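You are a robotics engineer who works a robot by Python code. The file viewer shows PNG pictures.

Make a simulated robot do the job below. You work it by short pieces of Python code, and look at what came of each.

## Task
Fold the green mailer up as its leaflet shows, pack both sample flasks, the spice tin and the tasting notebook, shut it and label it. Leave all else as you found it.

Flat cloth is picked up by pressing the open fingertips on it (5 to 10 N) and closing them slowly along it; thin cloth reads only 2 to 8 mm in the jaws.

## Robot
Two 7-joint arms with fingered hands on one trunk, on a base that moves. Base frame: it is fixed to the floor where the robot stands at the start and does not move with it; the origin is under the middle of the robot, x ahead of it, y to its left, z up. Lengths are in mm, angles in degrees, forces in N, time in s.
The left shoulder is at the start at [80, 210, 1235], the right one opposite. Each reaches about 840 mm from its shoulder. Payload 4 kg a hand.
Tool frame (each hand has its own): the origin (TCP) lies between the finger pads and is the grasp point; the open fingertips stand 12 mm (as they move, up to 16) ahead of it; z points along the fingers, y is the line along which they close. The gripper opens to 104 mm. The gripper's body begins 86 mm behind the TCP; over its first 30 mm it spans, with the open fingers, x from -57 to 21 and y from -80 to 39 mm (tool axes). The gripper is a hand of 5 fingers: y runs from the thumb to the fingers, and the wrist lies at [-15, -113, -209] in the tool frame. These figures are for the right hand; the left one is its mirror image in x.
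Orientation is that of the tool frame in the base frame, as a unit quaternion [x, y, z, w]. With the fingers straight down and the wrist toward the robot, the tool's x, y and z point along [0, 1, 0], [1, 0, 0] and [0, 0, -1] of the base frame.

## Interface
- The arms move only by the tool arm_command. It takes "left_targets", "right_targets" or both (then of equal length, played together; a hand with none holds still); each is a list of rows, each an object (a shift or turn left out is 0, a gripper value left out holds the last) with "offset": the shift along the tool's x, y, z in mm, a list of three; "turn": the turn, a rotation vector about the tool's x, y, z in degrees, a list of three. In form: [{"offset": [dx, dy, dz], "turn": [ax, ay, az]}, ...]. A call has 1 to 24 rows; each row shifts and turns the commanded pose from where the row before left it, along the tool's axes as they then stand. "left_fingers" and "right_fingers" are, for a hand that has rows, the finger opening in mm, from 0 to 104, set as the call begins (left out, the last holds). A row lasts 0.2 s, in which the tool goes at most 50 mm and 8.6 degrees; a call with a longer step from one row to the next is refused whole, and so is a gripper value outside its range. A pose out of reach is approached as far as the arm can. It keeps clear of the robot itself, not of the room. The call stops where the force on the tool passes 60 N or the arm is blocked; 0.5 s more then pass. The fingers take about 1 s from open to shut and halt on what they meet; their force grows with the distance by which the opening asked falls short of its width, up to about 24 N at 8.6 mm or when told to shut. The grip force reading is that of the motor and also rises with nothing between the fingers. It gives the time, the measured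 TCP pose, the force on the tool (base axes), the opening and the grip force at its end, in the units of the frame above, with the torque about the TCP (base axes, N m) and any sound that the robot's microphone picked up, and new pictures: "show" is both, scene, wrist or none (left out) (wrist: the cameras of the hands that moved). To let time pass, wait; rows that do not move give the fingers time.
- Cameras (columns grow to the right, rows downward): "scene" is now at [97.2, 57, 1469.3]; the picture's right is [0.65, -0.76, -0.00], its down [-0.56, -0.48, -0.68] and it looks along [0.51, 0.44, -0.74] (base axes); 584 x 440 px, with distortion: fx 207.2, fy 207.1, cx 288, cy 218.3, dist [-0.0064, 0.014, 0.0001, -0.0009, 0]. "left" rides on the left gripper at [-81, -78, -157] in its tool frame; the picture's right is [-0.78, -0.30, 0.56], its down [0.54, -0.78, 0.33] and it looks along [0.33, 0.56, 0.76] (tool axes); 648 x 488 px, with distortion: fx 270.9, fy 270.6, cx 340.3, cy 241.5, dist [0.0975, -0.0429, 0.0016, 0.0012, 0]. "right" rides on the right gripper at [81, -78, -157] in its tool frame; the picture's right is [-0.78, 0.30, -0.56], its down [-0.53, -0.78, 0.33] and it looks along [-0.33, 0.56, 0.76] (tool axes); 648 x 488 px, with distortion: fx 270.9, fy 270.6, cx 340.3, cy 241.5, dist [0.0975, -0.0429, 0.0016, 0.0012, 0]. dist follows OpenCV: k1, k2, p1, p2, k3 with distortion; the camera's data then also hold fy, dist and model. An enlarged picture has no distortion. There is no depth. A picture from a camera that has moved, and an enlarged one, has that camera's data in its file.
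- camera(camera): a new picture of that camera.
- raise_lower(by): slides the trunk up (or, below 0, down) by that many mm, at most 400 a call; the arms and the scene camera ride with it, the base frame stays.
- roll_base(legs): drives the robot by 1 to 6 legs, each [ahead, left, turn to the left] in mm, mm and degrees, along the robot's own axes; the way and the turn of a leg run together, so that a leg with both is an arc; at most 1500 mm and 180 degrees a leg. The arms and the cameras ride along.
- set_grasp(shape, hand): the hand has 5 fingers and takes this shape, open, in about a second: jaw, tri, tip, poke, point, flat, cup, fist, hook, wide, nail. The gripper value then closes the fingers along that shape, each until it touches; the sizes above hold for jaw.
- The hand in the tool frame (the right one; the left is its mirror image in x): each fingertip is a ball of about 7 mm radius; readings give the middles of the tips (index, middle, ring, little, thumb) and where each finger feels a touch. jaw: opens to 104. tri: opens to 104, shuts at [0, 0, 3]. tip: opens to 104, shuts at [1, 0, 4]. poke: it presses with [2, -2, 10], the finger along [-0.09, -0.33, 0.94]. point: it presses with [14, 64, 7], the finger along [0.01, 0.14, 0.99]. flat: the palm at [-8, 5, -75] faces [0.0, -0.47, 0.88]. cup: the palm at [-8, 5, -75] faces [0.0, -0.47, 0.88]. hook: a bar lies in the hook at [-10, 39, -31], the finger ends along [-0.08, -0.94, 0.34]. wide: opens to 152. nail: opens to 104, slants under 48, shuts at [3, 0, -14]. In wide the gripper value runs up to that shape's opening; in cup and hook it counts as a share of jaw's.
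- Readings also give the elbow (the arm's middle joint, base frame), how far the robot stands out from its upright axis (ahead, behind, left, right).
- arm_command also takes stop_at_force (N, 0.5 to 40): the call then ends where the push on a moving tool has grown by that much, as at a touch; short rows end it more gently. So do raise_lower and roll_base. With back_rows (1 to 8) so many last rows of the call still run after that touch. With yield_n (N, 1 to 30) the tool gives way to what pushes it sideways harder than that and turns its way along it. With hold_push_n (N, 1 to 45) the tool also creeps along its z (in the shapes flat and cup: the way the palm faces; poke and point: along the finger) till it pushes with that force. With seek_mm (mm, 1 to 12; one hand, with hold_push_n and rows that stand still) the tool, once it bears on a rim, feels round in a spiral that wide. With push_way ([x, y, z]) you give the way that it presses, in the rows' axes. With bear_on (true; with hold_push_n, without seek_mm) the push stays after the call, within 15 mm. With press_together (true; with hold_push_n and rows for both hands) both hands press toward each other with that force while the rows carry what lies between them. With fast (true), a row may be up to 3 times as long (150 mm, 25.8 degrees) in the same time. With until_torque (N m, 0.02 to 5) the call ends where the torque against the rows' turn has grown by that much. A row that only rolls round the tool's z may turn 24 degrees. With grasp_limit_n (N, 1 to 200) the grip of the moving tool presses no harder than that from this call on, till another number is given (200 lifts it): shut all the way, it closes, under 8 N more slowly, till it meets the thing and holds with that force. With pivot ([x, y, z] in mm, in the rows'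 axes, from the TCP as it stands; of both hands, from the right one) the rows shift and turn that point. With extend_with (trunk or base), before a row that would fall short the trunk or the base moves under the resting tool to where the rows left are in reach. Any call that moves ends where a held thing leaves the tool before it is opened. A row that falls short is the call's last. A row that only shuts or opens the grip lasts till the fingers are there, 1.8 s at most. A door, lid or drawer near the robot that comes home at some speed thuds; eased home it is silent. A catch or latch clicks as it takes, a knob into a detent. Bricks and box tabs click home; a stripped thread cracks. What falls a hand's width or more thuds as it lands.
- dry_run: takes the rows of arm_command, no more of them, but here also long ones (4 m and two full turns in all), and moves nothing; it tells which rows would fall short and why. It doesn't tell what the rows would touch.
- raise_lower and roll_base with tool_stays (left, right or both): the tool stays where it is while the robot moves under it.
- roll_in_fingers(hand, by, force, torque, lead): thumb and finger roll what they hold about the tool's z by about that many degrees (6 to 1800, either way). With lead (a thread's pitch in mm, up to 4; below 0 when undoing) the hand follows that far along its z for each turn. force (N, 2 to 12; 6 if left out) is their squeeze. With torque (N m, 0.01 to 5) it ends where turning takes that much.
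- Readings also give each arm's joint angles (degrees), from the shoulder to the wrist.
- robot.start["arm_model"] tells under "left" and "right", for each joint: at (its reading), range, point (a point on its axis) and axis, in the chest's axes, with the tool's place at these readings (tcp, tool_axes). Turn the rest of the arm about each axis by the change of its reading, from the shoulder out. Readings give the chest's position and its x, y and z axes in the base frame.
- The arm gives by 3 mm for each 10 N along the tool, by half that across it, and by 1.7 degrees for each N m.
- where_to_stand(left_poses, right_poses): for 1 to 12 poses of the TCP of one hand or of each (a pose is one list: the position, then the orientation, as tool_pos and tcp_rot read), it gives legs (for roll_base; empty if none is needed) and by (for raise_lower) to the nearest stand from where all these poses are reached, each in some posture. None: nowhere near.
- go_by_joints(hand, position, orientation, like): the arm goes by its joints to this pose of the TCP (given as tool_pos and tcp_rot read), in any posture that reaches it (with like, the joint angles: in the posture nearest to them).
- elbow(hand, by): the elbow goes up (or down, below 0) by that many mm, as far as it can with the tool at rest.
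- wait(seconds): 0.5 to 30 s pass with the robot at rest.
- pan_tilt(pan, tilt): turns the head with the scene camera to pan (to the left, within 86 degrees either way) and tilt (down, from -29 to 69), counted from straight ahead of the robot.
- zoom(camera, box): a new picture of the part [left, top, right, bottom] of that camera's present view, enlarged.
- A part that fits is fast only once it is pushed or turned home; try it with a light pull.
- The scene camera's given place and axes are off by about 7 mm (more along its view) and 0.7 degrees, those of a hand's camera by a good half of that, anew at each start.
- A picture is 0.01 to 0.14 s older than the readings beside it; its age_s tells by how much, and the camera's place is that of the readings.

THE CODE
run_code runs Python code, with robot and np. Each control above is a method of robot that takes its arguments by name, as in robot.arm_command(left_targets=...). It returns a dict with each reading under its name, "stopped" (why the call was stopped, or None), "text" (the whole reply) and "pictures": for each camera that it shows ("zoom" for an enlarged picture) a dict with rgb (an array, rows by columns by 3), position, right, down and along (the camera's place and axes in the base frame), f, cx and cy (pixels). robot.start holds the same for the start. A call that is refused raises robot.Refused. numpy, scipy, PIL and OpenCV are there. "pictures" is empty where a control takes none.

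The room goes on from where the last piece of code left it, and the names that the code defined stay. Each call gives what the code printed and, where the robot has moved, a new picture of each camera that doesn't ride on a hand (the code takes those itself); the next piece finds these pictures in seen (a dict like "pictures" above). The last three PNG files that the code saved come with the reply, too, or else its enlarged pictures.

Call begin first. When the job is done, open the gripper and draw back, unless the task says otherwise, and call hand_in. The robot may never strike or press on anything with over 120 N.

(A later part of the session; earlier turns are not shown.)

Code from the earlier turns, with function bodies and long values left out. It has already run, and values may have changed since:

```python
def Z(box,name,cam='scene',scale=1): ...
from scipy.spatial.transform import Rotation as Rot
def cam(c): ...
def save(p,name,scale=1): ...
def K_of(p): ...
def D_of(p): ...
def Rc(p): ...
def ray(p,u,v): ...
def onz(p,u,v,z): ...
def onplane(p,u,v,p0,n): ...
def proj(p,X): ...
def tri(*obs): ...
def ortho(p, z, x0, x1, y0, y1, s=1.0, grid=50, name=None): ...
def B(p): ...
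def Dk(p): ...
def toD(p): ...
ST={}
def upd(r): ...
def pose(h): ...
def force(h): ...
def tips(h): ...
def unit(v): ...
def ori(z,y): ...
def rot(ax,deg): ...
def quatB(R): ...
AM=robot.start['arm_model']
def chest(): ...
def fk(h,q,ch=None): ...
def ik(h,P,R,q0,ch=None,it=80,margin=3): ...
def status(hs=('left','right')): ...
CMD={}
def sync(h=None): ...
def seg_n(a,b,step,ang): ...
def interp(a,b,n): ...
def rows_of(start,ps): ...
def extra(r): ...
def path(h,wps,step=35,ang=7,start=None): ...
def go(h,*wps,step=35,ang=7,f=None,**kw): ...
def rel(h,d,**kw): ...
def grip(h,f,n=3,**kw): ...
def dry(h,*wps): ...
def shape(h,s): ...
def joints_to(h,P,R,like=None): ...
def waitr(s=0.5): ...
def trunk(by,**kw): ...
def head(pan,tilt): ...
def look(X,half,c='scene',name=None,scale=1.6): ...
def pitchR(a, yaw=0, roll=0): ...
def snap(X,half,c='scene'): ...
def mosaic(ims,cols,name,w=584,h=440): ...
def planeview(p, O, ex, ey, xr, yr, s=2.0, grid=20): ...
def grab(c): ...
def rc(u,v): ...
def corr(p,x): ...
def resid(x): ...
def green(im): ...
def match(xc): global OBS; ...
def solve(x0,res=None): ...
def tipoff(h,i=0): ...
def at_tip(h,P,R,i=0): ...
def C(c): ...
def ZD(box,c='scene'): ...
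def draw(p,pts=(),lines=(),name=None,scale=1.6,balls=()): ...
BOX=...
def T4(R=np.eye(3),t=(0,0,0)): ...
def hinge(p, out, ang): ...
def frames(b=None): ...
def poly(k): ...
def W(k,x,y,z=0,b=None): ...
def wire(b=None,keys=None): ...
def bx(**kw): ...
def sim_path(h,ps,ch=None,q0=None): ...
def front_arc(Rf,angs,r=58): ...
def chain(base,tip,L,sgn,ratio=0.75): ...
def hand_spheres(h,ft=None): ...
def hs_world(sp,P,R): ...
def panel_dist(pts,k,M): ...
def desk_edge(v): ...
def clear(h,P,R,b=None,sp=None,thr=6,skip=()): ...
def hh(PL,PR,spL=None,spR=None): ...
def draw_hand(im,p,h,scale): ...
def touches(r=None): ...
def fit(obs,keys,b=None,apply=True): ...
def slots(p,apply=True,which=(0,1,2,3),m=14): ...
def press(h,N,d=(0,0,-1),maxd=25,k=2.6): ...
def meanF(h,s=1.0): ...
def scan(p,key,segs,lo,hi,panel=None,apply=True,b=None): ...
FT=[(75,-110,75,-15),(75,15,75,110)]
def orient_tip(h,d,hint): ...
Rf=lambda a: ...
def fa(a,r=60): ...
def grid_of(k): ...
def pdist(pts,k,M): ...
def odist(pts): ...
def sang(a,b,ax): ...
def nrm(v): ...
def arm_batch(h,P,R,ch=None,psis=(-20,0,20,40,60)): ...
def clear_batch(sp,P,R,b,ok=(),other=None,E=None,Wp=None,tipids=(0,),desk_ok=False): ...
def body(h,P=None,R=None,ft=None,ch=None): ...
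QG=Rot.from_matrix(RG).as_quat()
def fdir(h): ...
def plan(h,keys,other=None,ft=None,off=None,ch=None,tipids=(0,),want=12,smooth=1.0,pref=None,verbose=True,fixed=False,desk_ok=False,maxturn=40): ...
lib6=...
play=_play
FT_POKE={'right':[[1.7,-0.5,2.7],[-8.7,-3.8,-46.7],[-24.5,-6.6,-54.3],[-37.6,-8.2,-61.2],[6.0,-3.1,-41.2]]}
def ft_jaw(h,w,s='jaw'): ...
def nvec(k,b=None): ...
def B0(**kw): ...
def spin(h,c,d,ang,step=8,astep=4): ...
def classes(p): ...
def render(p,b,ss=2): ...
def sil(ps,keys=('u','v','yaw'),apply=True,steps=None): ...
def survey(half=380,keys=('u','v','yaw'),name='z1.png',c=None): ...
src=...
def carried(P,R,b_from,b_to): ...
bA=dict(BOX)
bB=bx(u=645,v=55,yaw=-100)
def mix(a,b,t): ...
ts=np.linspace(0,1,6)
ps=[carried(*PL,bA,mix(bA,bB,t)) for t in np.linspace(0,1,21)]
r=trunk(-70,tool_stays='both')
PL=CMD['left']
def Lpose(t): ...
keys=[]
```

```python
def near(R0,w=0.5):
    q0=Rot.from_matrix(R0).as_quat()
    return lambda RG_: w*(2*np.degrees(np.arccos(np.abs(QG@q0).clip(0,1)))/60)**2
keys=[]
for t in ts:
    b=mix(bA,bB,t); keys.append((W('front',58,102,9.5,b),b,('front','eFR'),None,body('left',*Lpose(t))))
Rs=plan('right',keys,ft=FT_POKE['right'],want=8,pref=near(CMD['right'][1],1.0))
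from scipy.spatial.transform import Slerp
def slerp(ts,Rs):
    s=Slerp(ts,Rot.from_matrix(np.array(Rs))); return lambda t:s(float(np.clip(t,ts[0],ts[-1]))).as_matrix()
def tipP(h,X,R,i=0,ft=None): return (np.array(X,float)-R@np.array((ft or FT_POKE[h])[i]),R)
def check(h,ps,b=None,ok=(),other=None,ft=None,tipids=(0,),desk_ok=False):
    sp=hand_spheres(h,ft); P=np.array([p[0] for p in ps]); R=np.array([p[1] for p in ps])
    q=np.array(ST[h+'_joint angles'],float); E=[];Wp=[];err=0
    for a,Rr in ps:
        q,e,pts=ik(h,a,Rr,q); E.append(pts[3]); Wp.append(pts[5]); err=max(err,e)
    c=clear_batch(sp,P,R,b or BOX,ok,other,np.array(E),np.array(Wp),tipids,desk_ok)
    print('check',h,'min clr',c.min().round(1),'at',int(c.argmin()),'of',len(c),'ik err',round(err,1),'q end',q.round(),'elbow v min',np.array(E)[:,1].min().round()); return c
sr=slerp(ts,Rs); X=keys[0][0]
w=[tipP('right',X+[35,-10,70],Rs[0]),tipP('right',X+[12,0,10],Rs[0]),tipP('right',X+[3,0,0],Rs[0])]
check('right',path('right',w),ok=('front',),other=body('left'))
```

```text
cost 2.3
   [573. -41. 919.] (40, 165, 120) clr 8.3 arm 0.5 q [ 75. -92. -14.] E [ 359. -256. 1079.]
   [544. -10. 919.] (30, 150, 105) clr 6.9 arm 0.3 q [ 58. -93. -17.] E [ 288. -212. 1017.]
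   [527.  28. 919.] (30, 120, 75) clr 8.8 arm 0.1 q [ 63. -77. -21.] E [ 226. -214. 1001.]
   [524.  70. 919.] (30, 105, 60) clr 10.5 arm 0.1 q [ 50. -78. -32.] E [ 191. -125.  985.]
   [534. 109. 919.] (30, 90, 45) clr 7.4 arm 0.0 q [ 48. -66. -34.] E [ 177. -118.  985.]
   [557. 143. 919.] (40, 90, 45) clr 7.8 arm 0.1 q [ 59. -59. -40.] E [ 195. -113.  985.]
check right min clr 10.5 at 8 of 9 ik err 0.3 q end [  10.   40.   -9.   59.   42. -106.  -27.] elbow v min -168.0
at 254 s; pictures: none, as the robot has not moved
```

```python
go('right',*w,quiet=True); status(['right'])
def Rpose(t): return tipP('right',W('front',58,102,9.5,mix(bA,bB,t)),sr(t))
tt=np.linspace(0,0.4,14)
r=play(L=[Lpose(t) for t in tt],R=[Rpose(t) for t in tt],quiet=True); status()
BOX.update(mix(bA,bB,0.4)); z=survey()
```

```text
R p [578.9 -42.6 918.9] z [-0.62, 0.17, -0.76] y [0.6, 0.74, -0.32] F [-0.3  0.4 -0.2] w 0.0 g 0.0 poke q [3, 40, 4, 60, 34, -109, -31] elb [ 356. -134. 1040.]
L p [612.9 131.5 917.6] z [0.01, -0.01, -1.0] y [0.74, -0.67, 0.01] F [-0.4  1.6 -0.3] w 0.3 g 13.7 jaw q [12, 24, -30, 90, 26, -75, -21] elb [ 282.  322. 1006.]
R p [528.5  27.2 920.7] z [-0.25, 0.43, -0.87] y [0.73, 0.68, 0.13] F [ 0.4 -0.5  0.1] w 0.0 g 0.0 poke q [-4, 12, 9, 93, 48, -89, -33] elb [ 220. -125.  988.]
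sil {'u': 652.2, 'v': 56.9, 'yaw': -41.9} 7508
at 262 s; pictures: scene, z1.png
```

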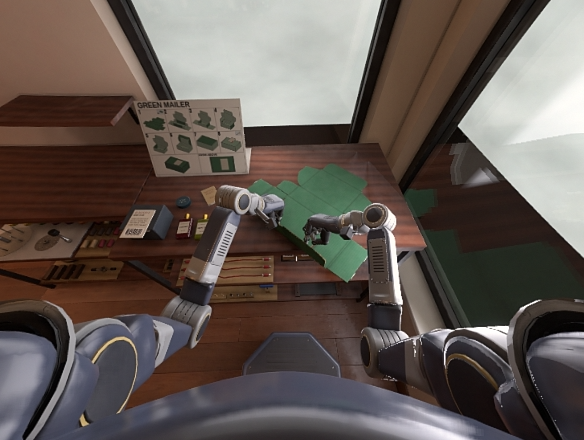

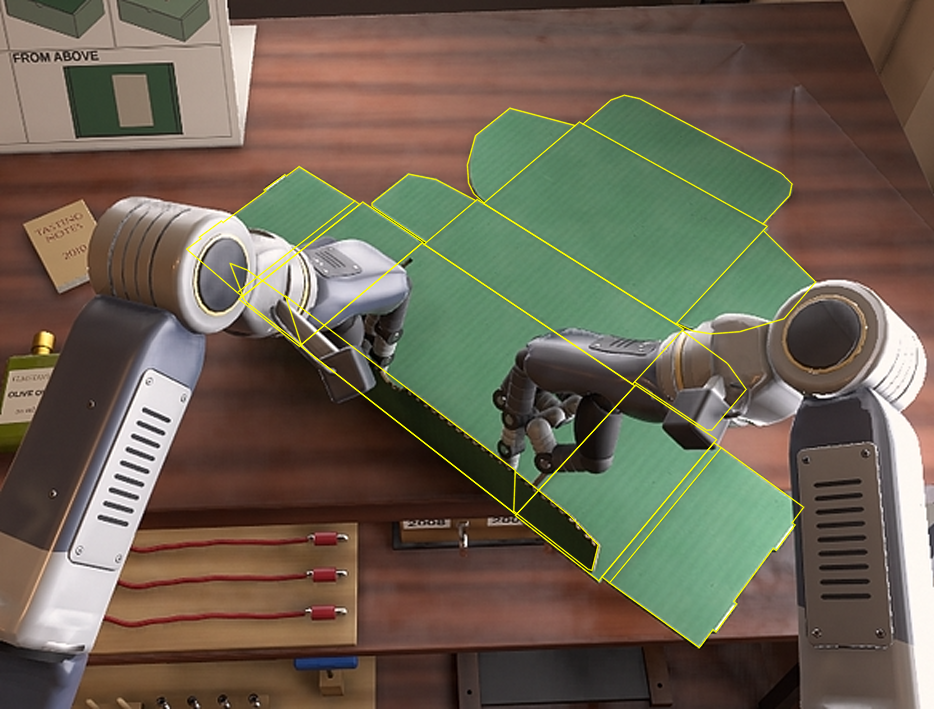

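```python
tt=np.linspace(0.4,1.0,22)[1:]
sh=lambda p,t:(p[0]+np.array([-12,0,0])*(t-0.4)/0.6,p[1])
r=play(L=[sh(Lpose(t),t) for t in tt],R=[sh(Rpose(t),t) for t in tt],quiet=True,chunk=11); status()
BOX.update(bB); BOX['u']-=12
rel('right',[0,-15,5],quiet=True); rel('right',[-30,-130,110],quiet=True)
grip('left',45,n=4,quiet=True); rel('left',[0,0,70],quiet=True)
z=survey(c=[630,0,880]); print(onz(z,700/1.6,530/1.6,859))
```

```text
L p [678.5 126.3 917.8] z [-0.01, -0.01, -1.0] y [-0.09, -1.0, 0.01] F [0.5 2.1 0.3] w 0.3 g 13.8 jaw q [5, 54, -28, 42, 60, -87, -82] elb [ 414.  321. 1096.]
R p [545.7 140.6 920.2] z [-0.0, 0.64, -0.77] y [0.71, 0.55, 0.45] F [-0.9 -1.8  0. ] w 0.0 g 0.1 poke q [-14, 4, 2, 89, 62, -55, -42] elb [ 182. -125.  984.]
sil {'u': 645.4, 'v': 48.8, 'yaw': -91.3} 10437
[ 485.5 -166.2  859. ]
at 272 s; pictures: scene, z1.png
```

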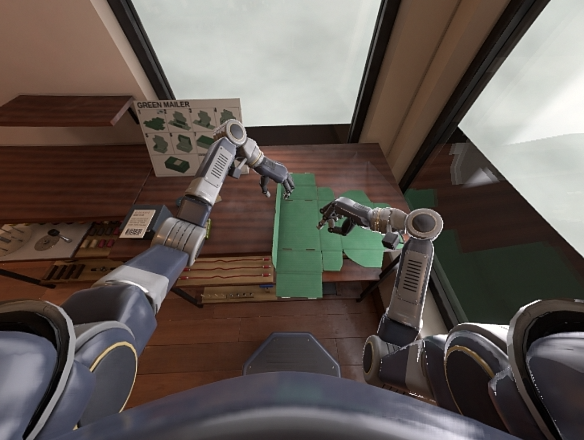

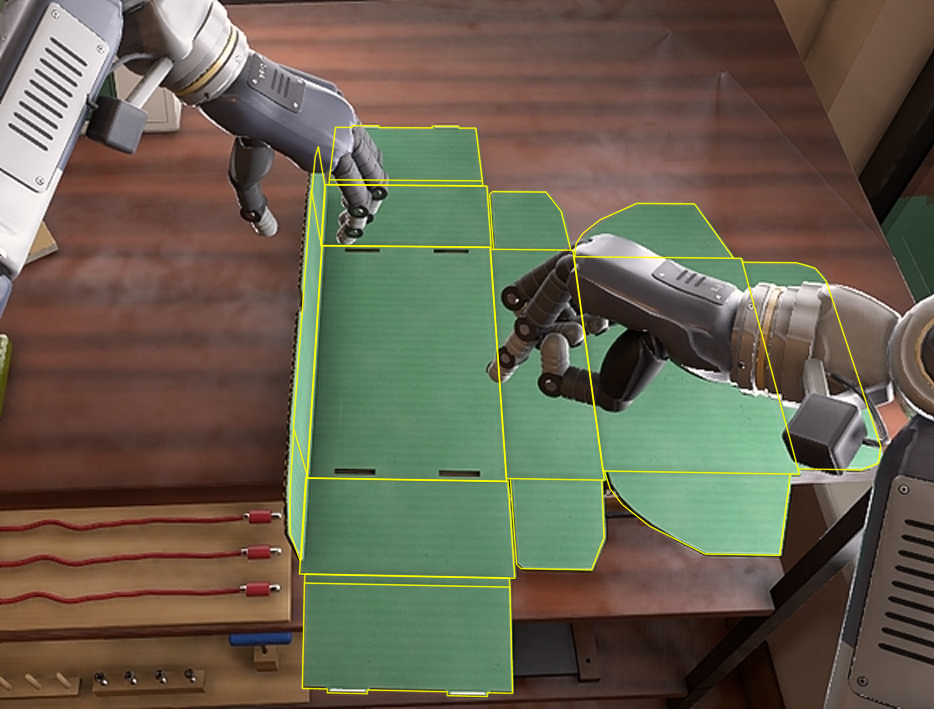

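```python
slots(z); scan(z,'front',FT,70,100)
go('left',([600,200,1020],pitchR(15,-50)),quiet=True); shape('left','poke')
b0=dict(BOX)
vert=lambda h,w: (lambda RG_: w*(1+(RG_@fdir(h))[:,2]))
for pin in ((0,-98),(-8,-98),(8,-98)):
    X=W('base',*pin,9); Rl=plan('left',[(X,[B0(back=a,lid=l) for a,l in ((0,0),(90,0),(110,2),(121,3))],('base','sR'),(0,0,-1))],ft=FT_POKE['left'],desk_ok=True,fixed=True,want=10,pref=vert('left',15))
    print(Rl[0]@fdir('left'))
```

```text
numpy/_core/fromnumeric.py:3860: RuntimeWarning: Mean of empty slice.
  return _methods._mean(a, axis=axis, dtype=dtype,
numpy/_core/_methods.py:144: RuntimeWarning: invalid value encountered in divide
  ret = ret.dtype.type(ret / rcount)
slots 3 {'u': 644.9, 'v': 48.5, 'yaw': -91.48} res 0.3
scan front 82.5 score 23.8 median 1.9
cost 1.3
   [547.  51. 869.] (40, -15, -30) clr 9.1 arm 0.5 q [-83. -49. 102.] E [117. 281. 989.]
[ 0.3 -0.2 -0.9]
cost 0.3
   [547.  59. 869.] (20, -30, -15) clr 7.9 arm 0.0 q [-19. -42.  20.] E [125. 281. 987.]
[ 0.  0. -1.]
cost 1.9
   [547.  43. 869.] (20, -60, -45) clr 4.8 arm 0.0 q [ -4. -47.  15.] E [141. 274. 985.]
[-0.1 -0.1 -1. ]
at 277 s; pictures: scene
```

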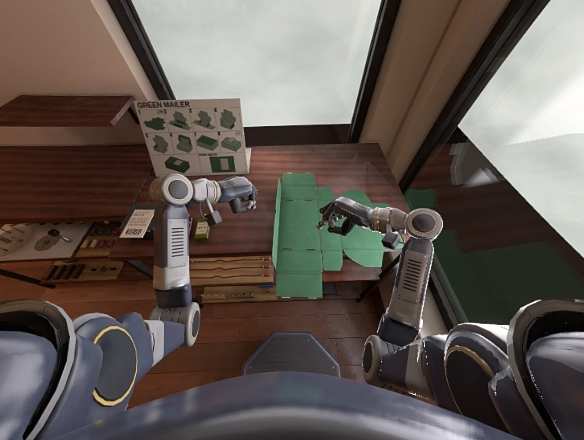

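```python
Xp=W('base',-8,-96,9); Rl=pitchR(20,-30,-15)
oth=body('left',*tipP('left',Xp,Rl),FT_POKE['left'])
OKB=('back','eBR','lid','wingR')
spec=[(-9,105,-121),(0,105,-121),(15,102,-116),(30,90,-108),(45,70,-100),(65,62,-92),(90,62,-90),(105,62,-90),(122,62,-90)]
keys=[]
for a,rr,y in spec:
    b=B0(back=max(a,0)); keys.append((W('back',rr,y,-9,B0(back=a)),b,OKB,nvec('back',b)))
Rs=plan('right',keys,other=oth,ft=FT_POKE['right'],want=8)
w=[tipP('left',Xp+[0,0,130],Rl),tipP('left',Xp+[0,0,10],Rl)]
check('left',path('left',w),ok=('base',),other=body('right'),desk_ok=True)
```

```text
cost 11.6
   [ 519. -128.  835.] (110, 15, 105) clr 10.6 arm 1.0 q [-103.  -80. -105.] E [ 152. -217.  996.]
   [ 519. -130.  851.] (110, 15, 90) clr 4.3 arm 1.4 q [-107.  -88. -114.] E [ 163. -206.  992.]
   [ 524. -126.  878.] (110, 30, 75) clr 6.6 arm 1.8 q [-113.  -91. -117.] E [ 182. -247. 1006.]
   [ 533. -108.  897.] (100, 30, 60) clr 6.4 arm 2.2 q [-117.  -86. -139.] E [ 173. -267. 1015.]
   [542. -82. 903.] (80, 60, 60) clr 8.2 arm 0.9 q [123. -59. -66.] E [  99. -126.  993.]
   [550. -60. 912.] (80, 75, 75) clr 11.7 arm 0.3 q [ 89. -76. -35.] E [158. -74. 988.]
   [553. -35. 922.] (70, 75, 75) clr 16.4 arm 0.2 q [ 90. -55. -28.] E [ 110. -130.  990.]
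   [553. -19. 922.] (70, 75, 75) clr 17.1 arm 0.2 q [ 90. -52. -28.] E [ 107. -129.  991.]
   [554.  -1. 917.] (70, 75, 75) clr 17.4 arm 0.2 q [ 90. -49. -29.] E [ 104. -129.  992.]
check left min clr 16.2 at 8 of 9 ik err 0.2 q end [  1.  -5. -35. 100. -21. -42.  28.] elbow v min 300.0
at 277 s; pictures: none, as the robot has not moved
```

```python
src=src.replace("maxturn=40):","maxturn=40,q5=(-160,160)):").replace("idx=np.where(np.isfinite(ac))[0]","ac[(Q[:,0]<q5[0])|(Q[:,0]>q5[1])]=np.inf; idx=np.where(np.isfinite(ac))[0]")
exec(src); open('lib8.py','w').write(src)
c0,Rch=chest()
for dz in (-60,-130):
    ch=(c0+[0,0,dz],Rch); print('dz',dz)
    oth=body('left',*tipP('left',Xp,Rl),FT_POKE['left'],ch); print(arm_batch('left',np.array([tipP('left',Xp,Rl)[0]]),np.array([Rl]),ch))
    Rs=plan('right',keys,other=oth,ft=FT_POKE['right'],want=8,ch=ch,q5=(-30,140))
```

```text
dz -60
(array([0.]), array([[139.3, 271.1, 925.4]]), array([[ 388. ,  137. , 1029.3]]), array([[-17.2, -54.2,  16.6]]))
cost 19.5
   [ 519. -128.  835.] (110, 15, -105) clr 9.3 arm 1.3 q [107. -88. 131.] E [ 112. -132.  930.]
   [ 519. -130.  851.] (110, 15, -105) clr -0.4 arm 1.4 q [106. -88. 134.] E [ 107. -129.  931.]
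   [ 524. -126.  878.] (110, 15, -135) clr 1.3 arm 0.9 q [ 93. -70. 123.] E [  64. -103.  947.]
   [ 533. -108.  897.] (110, 45, -150) clr 8.7 arm 0.9 q [ 85. -94. 118.] E [ 138. -148.  926.]
   [542. -82. 903.] (110, 45, -165) clr 7.7 arm 0.5 q [ 80. -80. 109.] E [ 111. -131.  930.]
   [550. -60. 912.] (100, 45, -180) clr 9.9 arm 0.5 q [ 61. -70. 113.] E [  93. -124.  935.]
   [553. -35. 922.] (90, 60, 165) clr 16.7 arm 0.4 q [ 50. -80. 104.] E [ 130. -135.  926.]
   [553. -19. 922.] (80, 60, 150) clr 16.7 arm 0.3 q [ 32. -74. 101.] E [ 119. -130.  928.]
   [554.  -1. 917.] (80, 60, 150) clr 12.3 arm 0.3 q [ 29. -72. 103.] E [ 117. -129.  929.]
dz -130
(array([0.]), array([[170.1, 249.7, 854.8]]), array([[ 388. ,  137. , 1029.3]]), array([[-16.8, -69.2,  13.2]]))
cost 20.8
   [ 519. -128.  835.] (110, 15, -105) clr 9.3 arm 1.7 q [106. -86. 144.] E [  94. -120.  865.]
   [ 519. -130.  851.] (110, 15, -105) clr -0.4 arm 1.8 q [106. -86. 147.] E [  93. -119.  865.]
   [ 524. -126.  878.] (110, 15, -135) clr 1.3 arm 1.1 q [ 89. -72. 137.] E [ 61. -98. 879.]
   [ 533. -108.  897.] (110, 45, -150) clr 8.7 arm 1.2 q [ 98. -81. 130.] E [ 109. -226.  877.]
   [542. -82. 903.] (110, 45, -165) clr 7.7 arm 0.8 q [ 78. -84. 122.] E [ 120. -136.  858.]
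   [550. -60. 912.] (100, 45, -180) clr 9.9 arm 0.8 q [ 58. -79. 126.] E [ 116. -132.  859.]
   [553. -35. 922.] (100, 60, 165) clr 12.6 arm 0.5 q [ 60. -81. 108.] E [ 139. -139.  855.]
   [553. -19. 922.] (90, 60, 150) clr 16.1 arm 0.5 q [ 42. -77. 104.] E [ 130. -133.  856.]
   [554.  -1. 917.] (80, 60, 150) clr 12.3 arm 0.7 q [ 28. -87. 111.] E [ 162. -130.  852.]
at 277 s; pictures: none, as the robot has not moved
```

```python
def ik_nat(h,P,R,q0,ch=None,n=12,psi_w=1.0):
    """IK that also lets the elbow sink to its natural place"""
    q,e,pts=ik(h,P,R,q0,ch); rg=np.array(AM[h]['range']); mid=rg.mean(1); hw=(rg[:,1]-rg[:,0])/2
    for _ in range(n):
        p,Rt,pts,axs=fk(h,q,ch); J=np.concatenate([np.cross(axs,p-pts),200*axs],1).T; nv=np.linalg.svd(J)[2][-1]
        f=lambda qq:(((qq-mid)/hw)**6).sum()+psi_w*fk(h,qq,ch)[2][3][2]/150
        g=(f(q+nv*0.5)-f(q-nv*0.5)); q,e,pts=ik(h,P,R,q-nv*np.clip(g*400,-4,4),ch)
    return q,e,pts
oth=body('left',*tipP('left',Xp,Rl),FT_POKE['left']); spR=hand_spheres('right',FT_POKE['right'])
for name,oris in (('A',[(108,25,100),(108,25,95),(105,28,90),(97,35,80),(87,45,75),(78,55,75),(70,60,75),(70,60,75),(68,60,75)]),
                  ('B',[(108,40,105),(108,40,105),(105,45,100),(97,50,90),(87,58,80),(78,65,80),(70,70,80),(70,70,80),(68,70,80)])):
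  for seed in ([-14,-8,-44,70,62,76,55],[-14,-8,20,90,140,-76,-70]):
    q=np.array(seed,float); print(name,seed)
    for k,o in zip(keys,oris):
        P,R=tipP('right',k[0],pitchR(*o)); q,e,pts=ik_nat('right',P,R,q)
        print('  ',o,q.round(),round(e,1),pts[3].round(),clear_batch(spR,P[None],R[None],k[1],OKB,oth,pts[3][None],pts[5][None]).round(1))
```

```text
A [-14, -8, -44, 70, 62, 76, 55]
   (108, 25, 100) [-17. -14.   3.  52.  29.  64.  92.] 0.0 [  93. -156.  997.] [10.6]
   (108, 25, 95) [-16. -15.   3.  54.  28.  66.  88.] 0.0 [  89. -155.  998.] [1.1]
   (105, 28, 90) [-15. -18.   5.  63.  24.  59.  83.] 0.0 [  71. -158. 1005.] [0.]
   (97, 35, 80) [-16. -21.   9.  72.  14.  51.  78.] 0.0 [  58. -163. 1010.] [0.3]
   (87, 45, 75) [-22. -23.  16.  79.  -2.  40.  84.] 0.1 [  53. -177. 1015.] [2.]
   (78, 55, 75) [-37. -25.  28.  87. -19.  27. 100.] 0.3 [  60. -208. 1019.] [6.]
   (70, 60, 75) [-50. -28.  35.  95. -29.  15. 109.] 0.0 [  73. -243. 1026.] [10.7]
   (70, 60, 75) [-48. -26.  31.  95. -29.  13. 107.] 0.0 [  74. -234. 1022.] [12.4]
   (68, 60, 75) [-48. -25.  28.  96. -28.   9. 103.] 0.0 [  78. -229. 1018.] [13.4]
A [-14, -8, 20, 90, 140, -76, -70]
   (108, 25, 100) [ 75. -22. -28.  52. 139. -67. -59.] 0.2 [ 137.   -8. 1012.] [10.6]
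   (108, 25, 95) [ 76. -23. -28.  54. 138. -69. -62.] 0.0 [ 140.   -1. 1015.] [1.1]
   (105, 28, 90) [ 72. -26. -25.  63. 135. -65. -62.] 0.0 [ 127.    8. 1021.] [0.]
   (97, 35, 80) [ 65. -26. -23.  72. 129. -62. -67.] 0.0 [ 112.    2. 1022.] [0.3]
   (87, 45, 75) [ 55. -24. -20.  79. 119. -55. -62.] 0.1 [  95.  -20. 1017.] [2.]
   (78, 55, 75) [ 42. -21. -15.  87. 104. -50. -49.] 0.2 [  86.  -50. 1009.] [6.]
   (70, 60, 75) [ 33. -20. -13.  95.  90. -43. -37.] 0.2 [  77.  -68. 1008.] [10.7]
   (70, 60, 75) [ 29. -21. -14.  95.  92. -39. -38.] 0.0 [  71.  -73. 1009.] [12.4]
   (68, 60, 75) [ 25. -21. -15.  96.  90. -33. -38.] 0.0 [  65.  -82. 1010.] [13.4]
B [-14, -8, -44, 70, 62, 76, 55]
   (108, 40, 105) [-35. -18.  24.  55.  10.  57. 114.] 0.1 [  86. -187. 1003.] [10.6]
   (108, 40, 105) [-33. -20.  23.  60.  10.  54. 114.] 0.0 [  74. -190. 1008.] [-2.1]
   (105, 45, 100) [-34. -23.  26.  68.   3.  49. 115.] 0.0 [  64. -198. 1014.] [-0.2]
   (97, 50, 90) [-32. -24.  27.  75.  -7.  44. 110.] 0.0 [  59. -196. 1016.] [1.3]
   (87, 58, 80) [-37. -23.  33.  78. -23.  41. 112.] 0.1 [  68. -201. 1013.] [1.]
   (78, 65, 80) [-48. -25.  42.  86. -40.  32. 126.] 0.0 [  77. -227. 1018.] [9.6]
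   (70, 70, 80) [-63. -30.  48.  93. -51.  21. 139.] 0.0 [  95. -268. 1030.] [14.9]
   (70, 70, 80) [-64. -29.  46.  94. -51.  18. 138.] 0.0 [  98. -266. 1027.] [16.8]
   (68, 70, 80) [-69. -30.  45.  95. -47.  12. 134.] 0.0 [ 110. -276. 1030.] [17.5]
B [-14, -8, 20, 90, 140, -76, -70]
   (108, 40, 105) [ 39. -15.  -8.  55. 139. -62. -44.] 0.2 [105. -73. 998.] [10.6]
   (108, 40, 105) [ 54. -18. -14.  60. 128. -63. -38.] 0.3 [ 113.  -44. 1003.] [-2.1]
   (105, 45, 100) [ 55. -19. -13.  68. 120. -63. -35.] 0.0 [ 111.  -39. 1005.] [-0.2]
   (97, 50, 90) [ 52. -20. -13.  75. 115. -61. -40.] 0.0 [ 105.  -39. 1007.] [1.3]
   (87, 58, 80) [ 47. -17. -13.  78. 108. -61. -45.] 0.1 [ 106.  -57. 1001.] [1.]
   (78, 65, 80) [ 39. -15. -11.  86.  95. -57. -35.] 0.1 [104. -73. 998.] [9.6]
   (70, 70, 80) [ 33. -14. -11.  93.  83. -54. -26.] 0.1 [102. -84. 997.] [14.9]
   (70, 70, 80) [ 30. -15. -11.  94.  83. -50. -26.] 0.0 [ 96. -86. 998.] [16.8]
   (68, 70, 80) [ 26. -16. -13.  95.  81. -45. -25.] 0.0 [ 90. -90. 999.] [17.5]
at 277 s; pictures: none, as the robot has not moved
```

```python
def jcheck(h,q1,b=None,other=None,n=12):
    q0=np.array(ST[h+'_joint angles'],float); P=[];R=[];E=[];Wp=[]
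    for t in np.linspace(0,1,n):
        p,Rr,pts,_=fk(h,q0+(np.array(q1)-q0)*t); P.append(p);R.append(Rr);E.append(pts[3]);Wp.append(pts[5])
    c=clear_batch(hand_spheres(h),np.array(P),np.array(R),b or BOX,(),other,np.array(E),np.array(Wp))
    print('joint path',h,'min clr',c.min().round(),'elbow v min',np.array(E)[:,1].min().round(),'q1',np.round(q1)); return c.min(),np.array(E)[:,1].min()
def jgo(h,P,R,seed,need=15):
    q,e,pts=ik_nat(h,np.array(P,float),R,seed); o='left' if h=='right' else 'right'
    c,ev=jcheck(h,q,other=body(o))
    if e>2 or c<need or ev<-335: print('NOT MOVED',e); return False
    joints_to(h,P,R,like=q); status([h]); return True
go('left',([560,170,1040],pitchR(18,-35,-10)),quiet=True)
ok=jgo('right',[460,-150,990],pitchR(92,25,92),[-15,-25,5,90,20,45,85])
```

```text
joint path right min clr 48.0 elbow v min -139.0 q1 [ -2. -47.   1. 109.  27.  30.  70.]
R p [ 459.7 -150.9  991.1] z [0.91, 0.42, 0.03] y [0.42, -0.91, -0.04] F [ 0.4  0.1 -0.4] w 0.0 g 0.1 poke q [-3, -47, 2, 109, 28, 31, 69] elb [ -55. -141. 1094.]
at 281 s; pictures: scene
```

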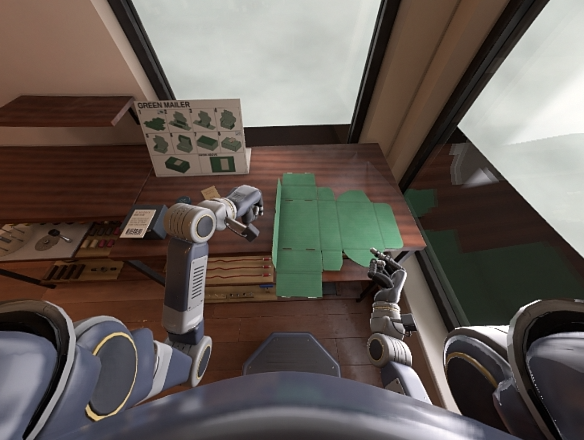

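```python
w=[tipP('left',Xp+[0,0,130],Rl),tipP('left',Xp+[0,0,10],Rl)]
go('left',*w,quiet=True); press('left',13); print(tips('left')[0])
oris=[(112,25,100),(112,25,97),(110,28,92),(101,35,83),(90,45,77),(79,55,75),(70,60,75),(70,60,75),(68,60,75)]
As=[s[0] for s in spec]; so=slerp(As,[pitchR(*o) for o in oris])
def ba(a):
    rr=np.interp(a,As,[s[1] for s in spec]); y=np.interp(a,As,[s[2] for s in spec])
    return tipP('right',W('back',rr,y,-9,B0(back=a)),so(a))
p0=ba(-9)
w=[(np.array([438,-140,930.]),pitchR(100,25,97)),(np.array([438,-135,835.]),p0[1]),p0]
check('right',path('right',w),other=body('left'))
go('right',*w,quiet=True); status()
z=look([520,-100,870],200,name='z1.png')
```

```text
STOPPED: stopped in row 8 (left hand): the force on the tool changed by as much as was asked; the commanded pose now lies on the row's line, as far along as the tool got
press left 11.9 [548.9  61.4 871.1] [550.4  61.5 865. ]
[550.5  58.  868.3]
check right min clr 10.3 at 7 of 8 ik err 0.1 q end [-14. -10.   1.  45.  26.  70.  96.] elbow v min -167.0
L p [550.6  61.2 870.9] z [0.31, -0.18, -0.94] y [0.91, -0.23, 0.34] F [-0.9  1.3  9.9] w 0.0 g 0.0 poke q [0, -5, -34, 98, -22, -39, 28] elb [135. 299. 988.]
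R p [ 516.2 -129.4  832.7] z [0.84, 0.39, 0.38] y [0.48, -0.86, -0.16] F [ 0.1 -0.6 -0.1] w 0.0 g 0.0 poke q [-13, -11, 1, 46, 25, 70, 97] elb [ 107. -148.  991.]
at 293 s; pictures: scene, z1.png
```

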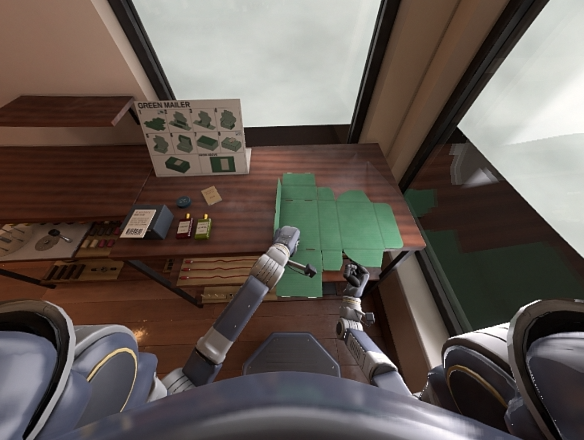

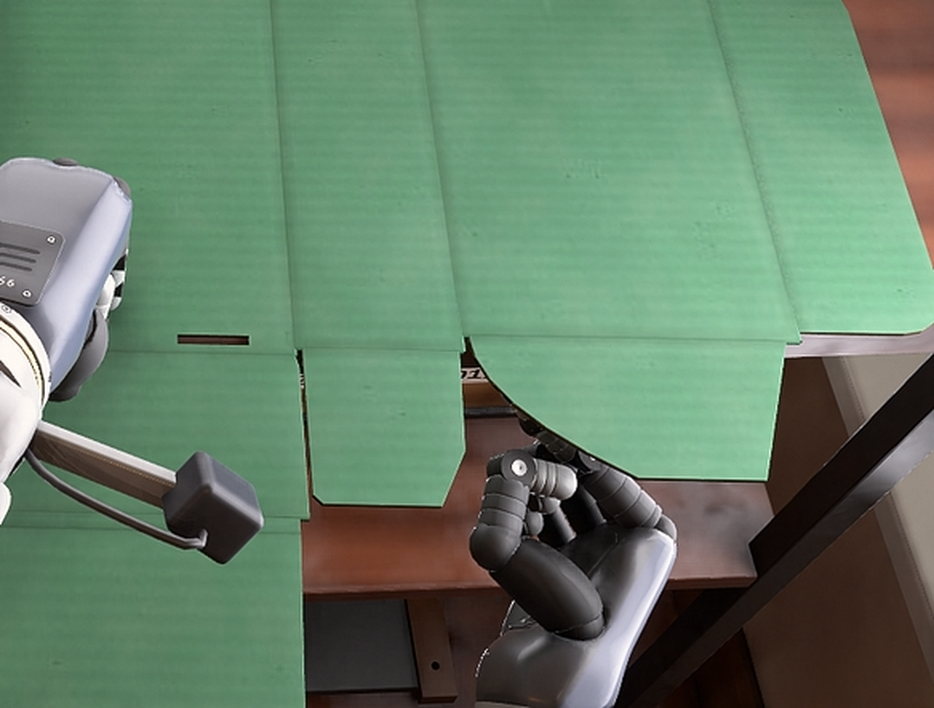

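```python
def arcR(f,a0,a1,da=4,**kw):
    n=max(2,int(abs(a1-a0)/da)+1); ps=path('right',[f(a) for a in np.linspace(a0,a1,n)[1:]],step=12,ang=5)
    return play(R=ps,quiet=True,**kw)
r=arcR(ba,-9,30,stop_at_force=12); print(meanF('right',0.6),force('left'),tips('right')[0],ba(30)[0])
BOX['back']=25; z=look([600,-60,900],330); sil(z,('u','v','yaw','back','lid')); draw(z,lines=wire(),name='z1.png'); status()
```

```text
[ 0.2 -3.9 -2.9] [2.4 2.4 9.5] [ 533.1 -109.   895.3] [ 531.3 -110.   895.1]
sil {'u': 648.9, 'v': 51.0, 'yaw': -89.6, 'back': 26.9, 'lid': -0.3} 5452
L p [552.6  62.4 871. ] z [0.31, -0.17, -0.94] y [0.91, -0.23, 0.34] F [2.4 2.4 9.5] w 0.0 g 0.1 poke q [1, -5, -34, 98, -22, -39, 28] elb [137. 303. 987.]
R p [ 531.3 -111.8  893. ] z [0.8, 0.56, 0.19] y [0.55, -0.83, 0.12] F [ 0.2 -3.9 -2.9] w 0.0 g 0.1 poke q [-15, -19, 8, 68, 13, 55, 84] elb [  65. -156. 1006.]
at 297 s; pictures: scene, z1.png
```

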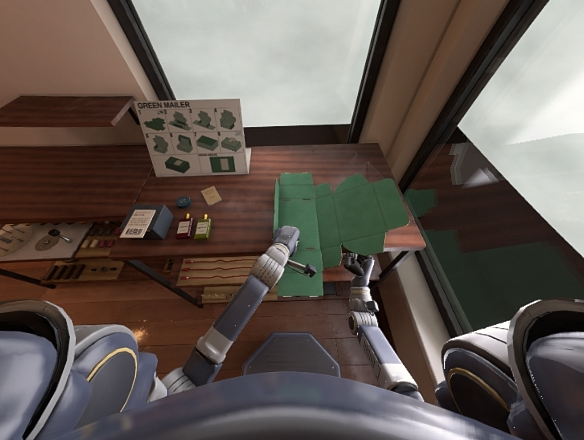

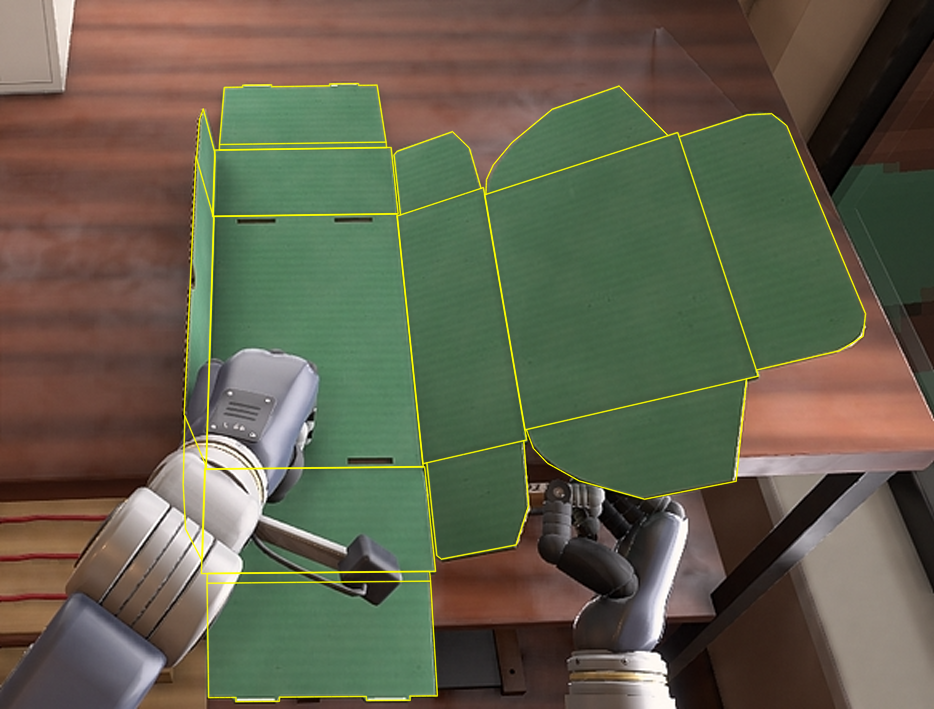

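```python
b0.update(u=BOX['u'],v=BOX['v'],yaw=BOX['yaw'])
M=np.linalg.inv(frames()['back']); print('tip in wall frame',(M@np.append(tips('right')[0],1))[:3])
def ba(a,rr=None,y=None):
    return tipP('right',W('back',rr or np.interp(a,[27,60],[90,82]),y or np.interp(a,[27,70],[-113,-98]),-9.5,B0(back=a)),so(a+3))
print([ (a,clear('right',*ba(a),b=B0(back=a),thr=3),hh(pose('left'),ba(a))) for a in (30,60,90,120)])
for a0,a1 in ((27,55),(55,85)):
    r=arcR(ba,a0,a1,stop_at_force=12); print(meanF('right',0.6),force('left'),tips('right')[0],ba(a1)[0])
    if r['stopped']: break
BOX['back']=83; z=look([620,0,960],330); sil(z,('u','v','yaw','back','lid')); slots(z); draw(z,lines=wire(),name='z1.png'); status()
```

```text
tip in wall frame [  89.2 -116.9   -5.7]
[(30, {('lid', 0): 1.8, ('wingR', 0): 0.9, ('wingR', 14): 2.4}, (143, 23, 23)), (60, {('back', 0): 2.8, ('lid', 0): 0.7, ('wingR', 0): 2.6}, (117, 10, 0)), (90, {('back', 0): 2.9, ('lid', 0): 0.6}, (77, 10, 0)), (120, {('lid', 0): 0.5}, (35, 10, 0))]
[-3.8 -3.7 -1.2] [4.1 1.7 8.5] [542.3 -83.6 923. ] [545.5 -85.  921.5]
[ 1.2 -2.3  0.7] [2.5 2.5 9.7] [551.5 -44.6 940.1] [550.8 -46.4 940.3]
sil {'u': 651.4, 'v': 56.5, 'yaw': -87.5, 'back': 81.0, 'lid': 1.3} 4196
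slots 4 {'u': 646.8, 'v': 60.3, 'yaw': -88.33} res 8.2
L p [552.   61.5 870.6] z [0.31, -0.17, -0.94] y [0.91, -0.23, 0.34] F [2.5 2.5 9.7] w 0.0 g 0.0 poke q [1, -5, -34, 98, -22, -39, 28] elb [136. 303. 987.]
R p [550.1 -47.  939.2] z [0.48, 0.82, -0.32] y [0.88, -0.42, 0.25] F [ 1.2 -2.3  0.7] w 0.0 g 0.0 poke q [-54, -31, 37, 98, -19, 14, 103] elb [  71. -258. 1035.]
at 303 s; pictures: scene, z1.png
```

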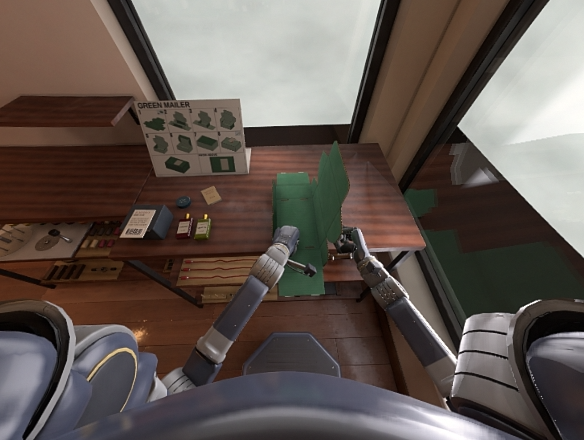

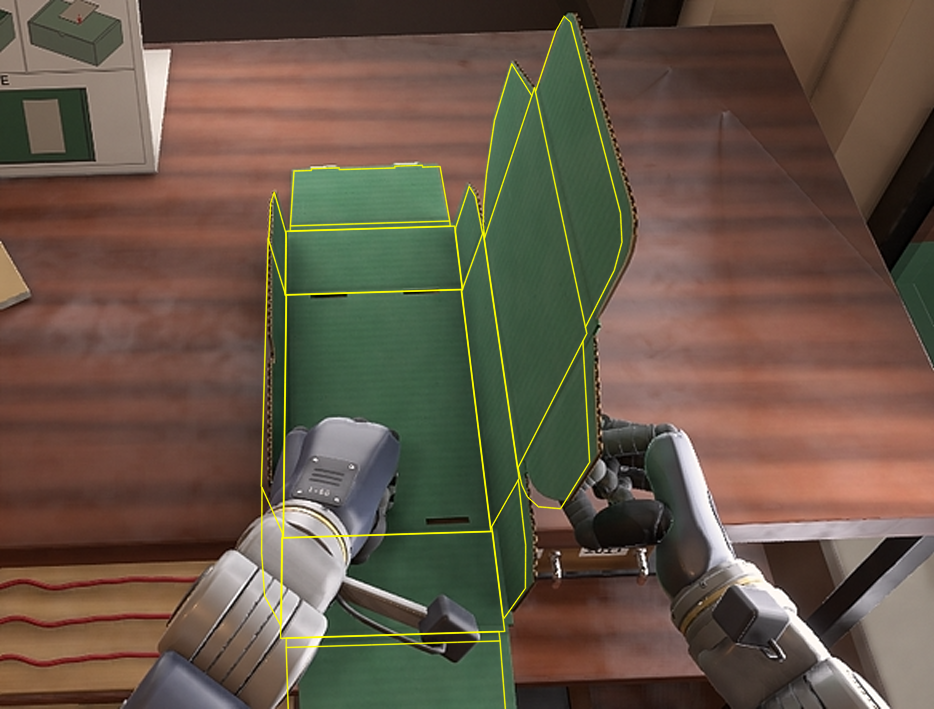

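```python
rel('left',[0,0,-1.5],quiet=True)
z=look([620,30,900],220); sil(z,('u','v','yaw','back')); draw(z,lines=wire(),name='z2.png')
b0.update(u=BOX['u'],v=BOX['v'],yaw=BOX['yaw'])
M=np.linalg.inv(frames()['back']); tw=(M@np.append(tips('right')[0],1))[:3]; print('tip in wall frame',tw)
so2=slerp([80,100,125],[CMD['right'][1],pitchR(76,55,75),pitchR(76,52,75)])
def ba(a): return tipP('right',W('back',81,tw[1],-9.5,B0(back=a)),so2(a))
print([ (a,clear('right',*ba(a),b=B0(back=a),thr=5),hh(pose('left'),ba(a)),clear('left',*pose('left'),b=B0(back=a),thr=5,skip=('base',))) for a in (90,105,122)])
r=arcR(ba,BOX['back'],105,stop_at_force=12); print(meanF('right',0.6),force('left'),tips('right')[0],ba(105)[0])
BOX['back']=103; z=look([620,0,960],330); sil(z,('u','v','yaw','back')); draw(z,lines=wire(),name='z1.png'); status()
```

```text
off target left [2.1 0.2 8. ] 0.8
sil {'u': 650.3, 'v': 55.1, 'yaw': -87.8, 'back': 81.4} 4004
tip in wall frame [  83.1 -106.    -5.1]
[(90, {('back', 0): 2.8, ('lid', 0): 0.6, ('wingR', 0): 0.6}, (76, 10, 0), {('desk', 0): 3.0}), (105, {('back', 0): 3.1, ('lid', 0): 0.7, ('wingR', 0): 0.7}, (55, 10, 0), {('desk', 0): 3.0}), (122, {('back', 0): 3.4, ('lid', 0): 0.9, ('wingR', 0): 0.9}, (34, 10, 0), {('desk', 0): 3.0})]
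[ 1.1 -2.5 -0.3] [ 0.8  2.8 12.1] [548.2 -13.3 940.8] [545.9 -17.1 939.9]
sil {'u': 649.3, 'v': 55.4, 'yaw': -87.9, 'back': 101.9} 3997
L p [551.3  62.4 870.4] z [0.31, -0.17, -0.94] y [0.91, -0.23, 0.34] F [ 0.8  2.8 12.1] w 0.0 g 0.0 poke q [1, -5, -34, 98, -22, -38, 28] elb [137. 300. 988.]
R p [546.2 -16.5 940.5] z [0.57, 0.79, -0.24] y [0.82, -0.51, 0.25] F [ 1.1 -2.5 -0.3] w 0.0 g 0.0 poke q [-29, -25, 16, 96, -14, 17, 89] elb [  48. -194. 1020.]
at 307 s; pictures: scene, z2.png, z1.png
```

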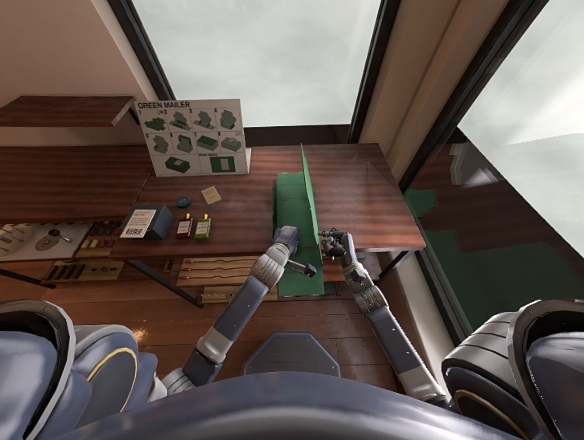

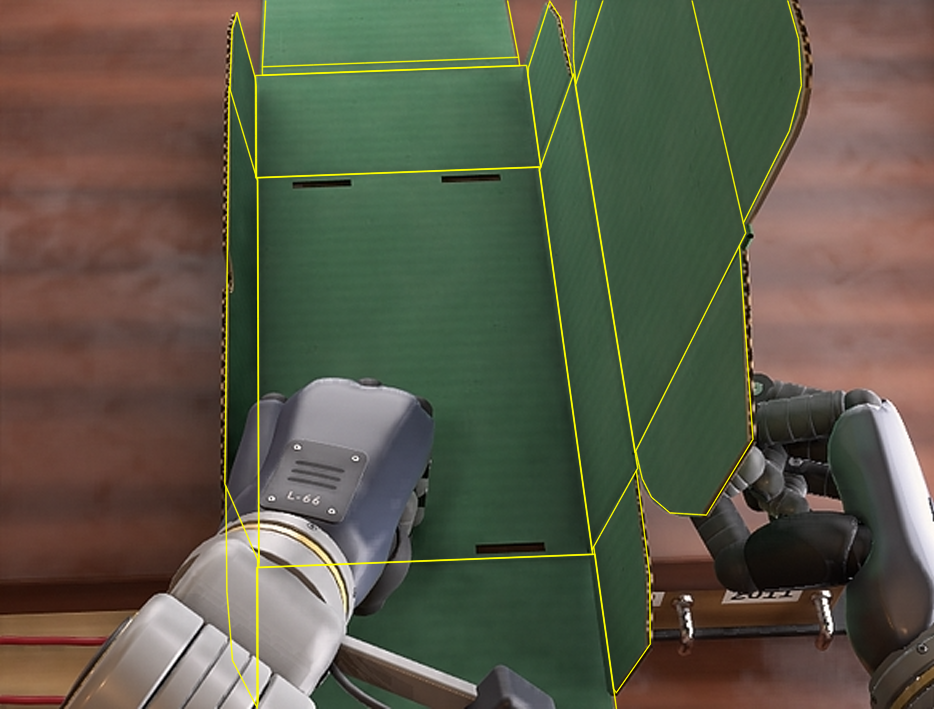

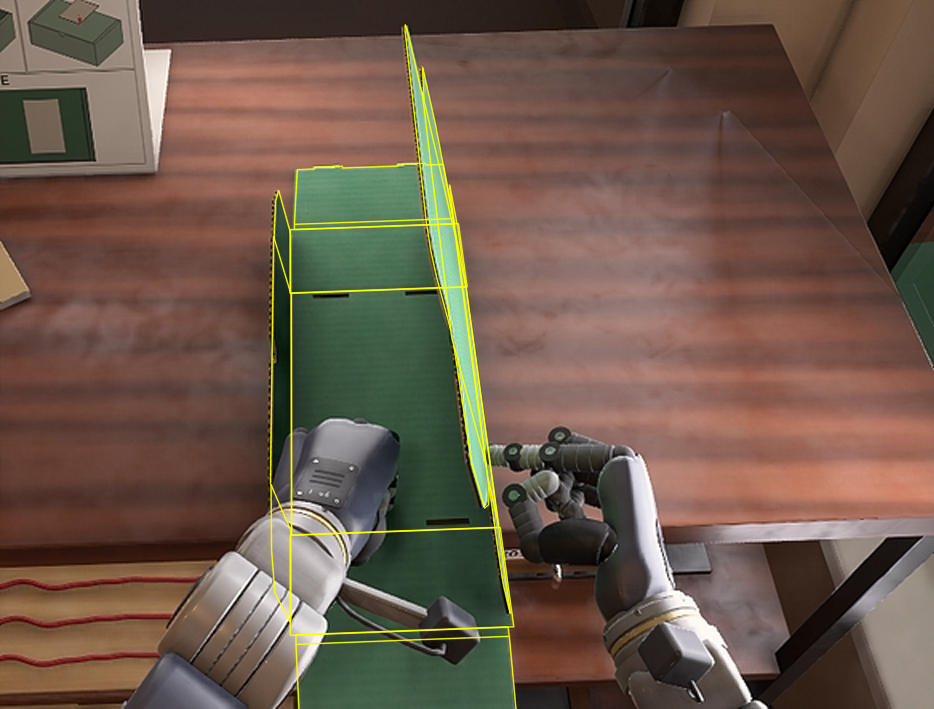

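```python
lib1=open('lib1.py').read(); s=lib1[lib1.index('def play('):lib1.index('LOG=[]')].replace('def play(','def _play(').replace('e>8 or ea>4','e>14 or ea>5'); exec(s)
r=arcR(ba,105,122,da=3,stop_at_force=12); print(meanF('right',0.6),force('left'))
BOX['back']=119; z=look([620,60,960],330); sil(z,('u','v','yaw','back')); draw(z,lines=wire(),name='z2.png')
r=arcR(ba,122,72,da=6); 
BOX['back']=86; z=look([620,0,960],330); sil(z,('u','v','yaw','back')); draw(z,lines=wire(),name='z1.png'); status()
```

```text
[-0.6 -1.9  0.2] [-1.2  1.4 11.3]
sil {'u': 649.4, 'v': 55.1, 'yaw': -87.8, 'back': 119.0} 4064
sil {'u': 650.5, 'v': 56.3, 'yaw': -87.8, 'back': 76.7} 4180
L p [548.6  62.  870.8] z [0.31, -0.18, -0.94] y [0.91, -0.23, 0.34] F [-3.9  3.  12.1] w 0.0 g 0.0 poke q [0, -5, -34, 98, -22, -39, 28] elb [138. 299. 985.]
R p [546.2 -61.8 932.5] z [0.48, 0.82, -0.33] y [0.88, -0.41, 0.24] F [0.1 0.1 0.3] w 0.0 g 0.1 poke q [-56, -33, 39, 96, -17, 16, 104] elb [  72. -269. 1041.]
at 311 s; pictures: scene, z2.png, z1.png
```

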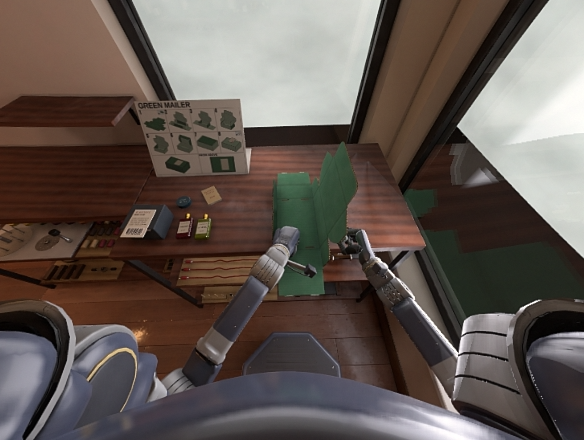

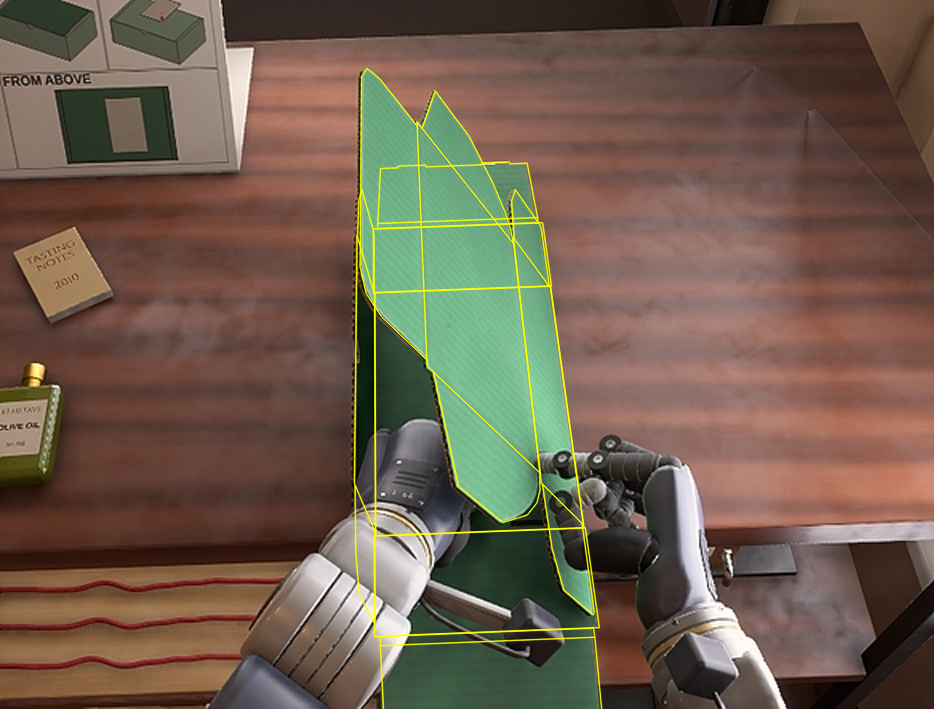

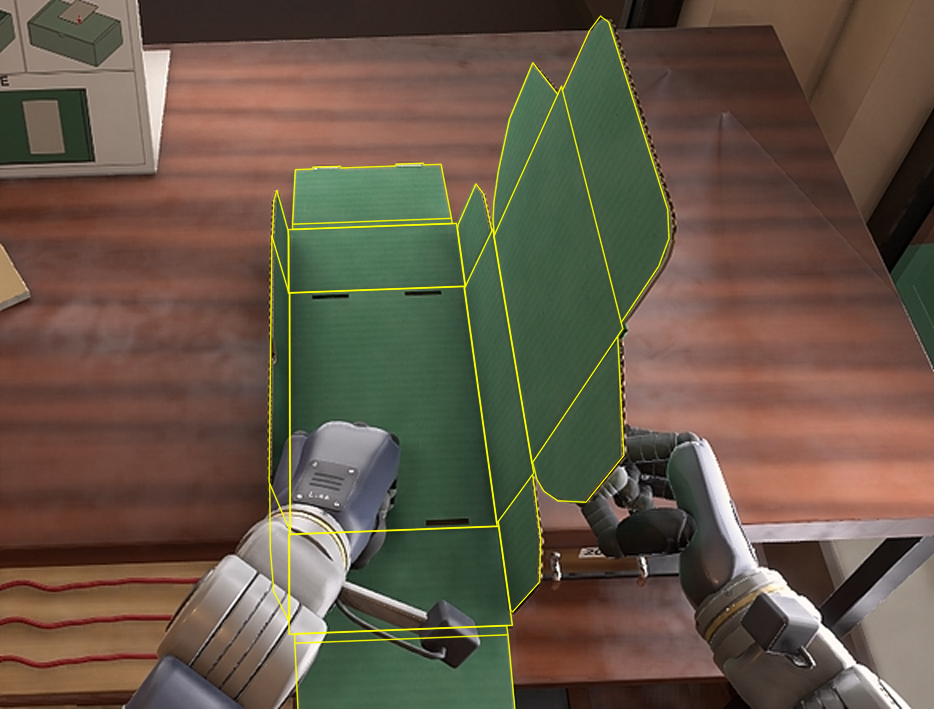

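```python
waitr(8); z=look([620,0,960],330); sil(z,('back',)); scan(z,'front',[(75,-110,75,-15)],70,100)
r=arcR(ba,72,123,da=4,stop_at_force=12); print(meanF('right',2))
BOX['back']=119; z=look([620,60,960],330); sil(z,('back',))
print(meanF('right',4),meanF('right',4))
r=arcR(ba,123,76,da=2); 
BOX['back']=80; z=look([620,0,960],330); sil(z,('u','v','yaw','back')); draw(z,lines=wire(),name='z1.png'); status()
```

```text
sil {'back': 76.7} 4230
scan front 82.0 score 25.8 median 2.1
[ 0.6 -1.9  1.5]
sil {'back': 120.4} 4168
[-1.1 -0.2  0.9] [-2.9 -1.3  1.7]
sil {'u': 649.4, 'v': 54.0, 'yaw': -88.4, 'back': 99.0} 4082
L p [550.2  60.7 869.9] z [0.31, -0.18, -0.93] y [0.91, -0.23, 0.34] F [-1.5  2.2 11.8] w 0.0 g 0.0 poke q [1, -5, -34, 98, -22, -38, 28] elb [137. 302. 988.]
R p [547.9 -58.2 933.2] z [0.48, 0.81, -0.33] y [0.88, -0.42, 0.24] F [ 0.2  0.6 -0.8] w 0.0 g 0.0 poke q [-54, -32, 38, 96, -19, 16, 104] elb [  68. -261. 1040.]
at 338 s; pictures: scene, z1.png
```

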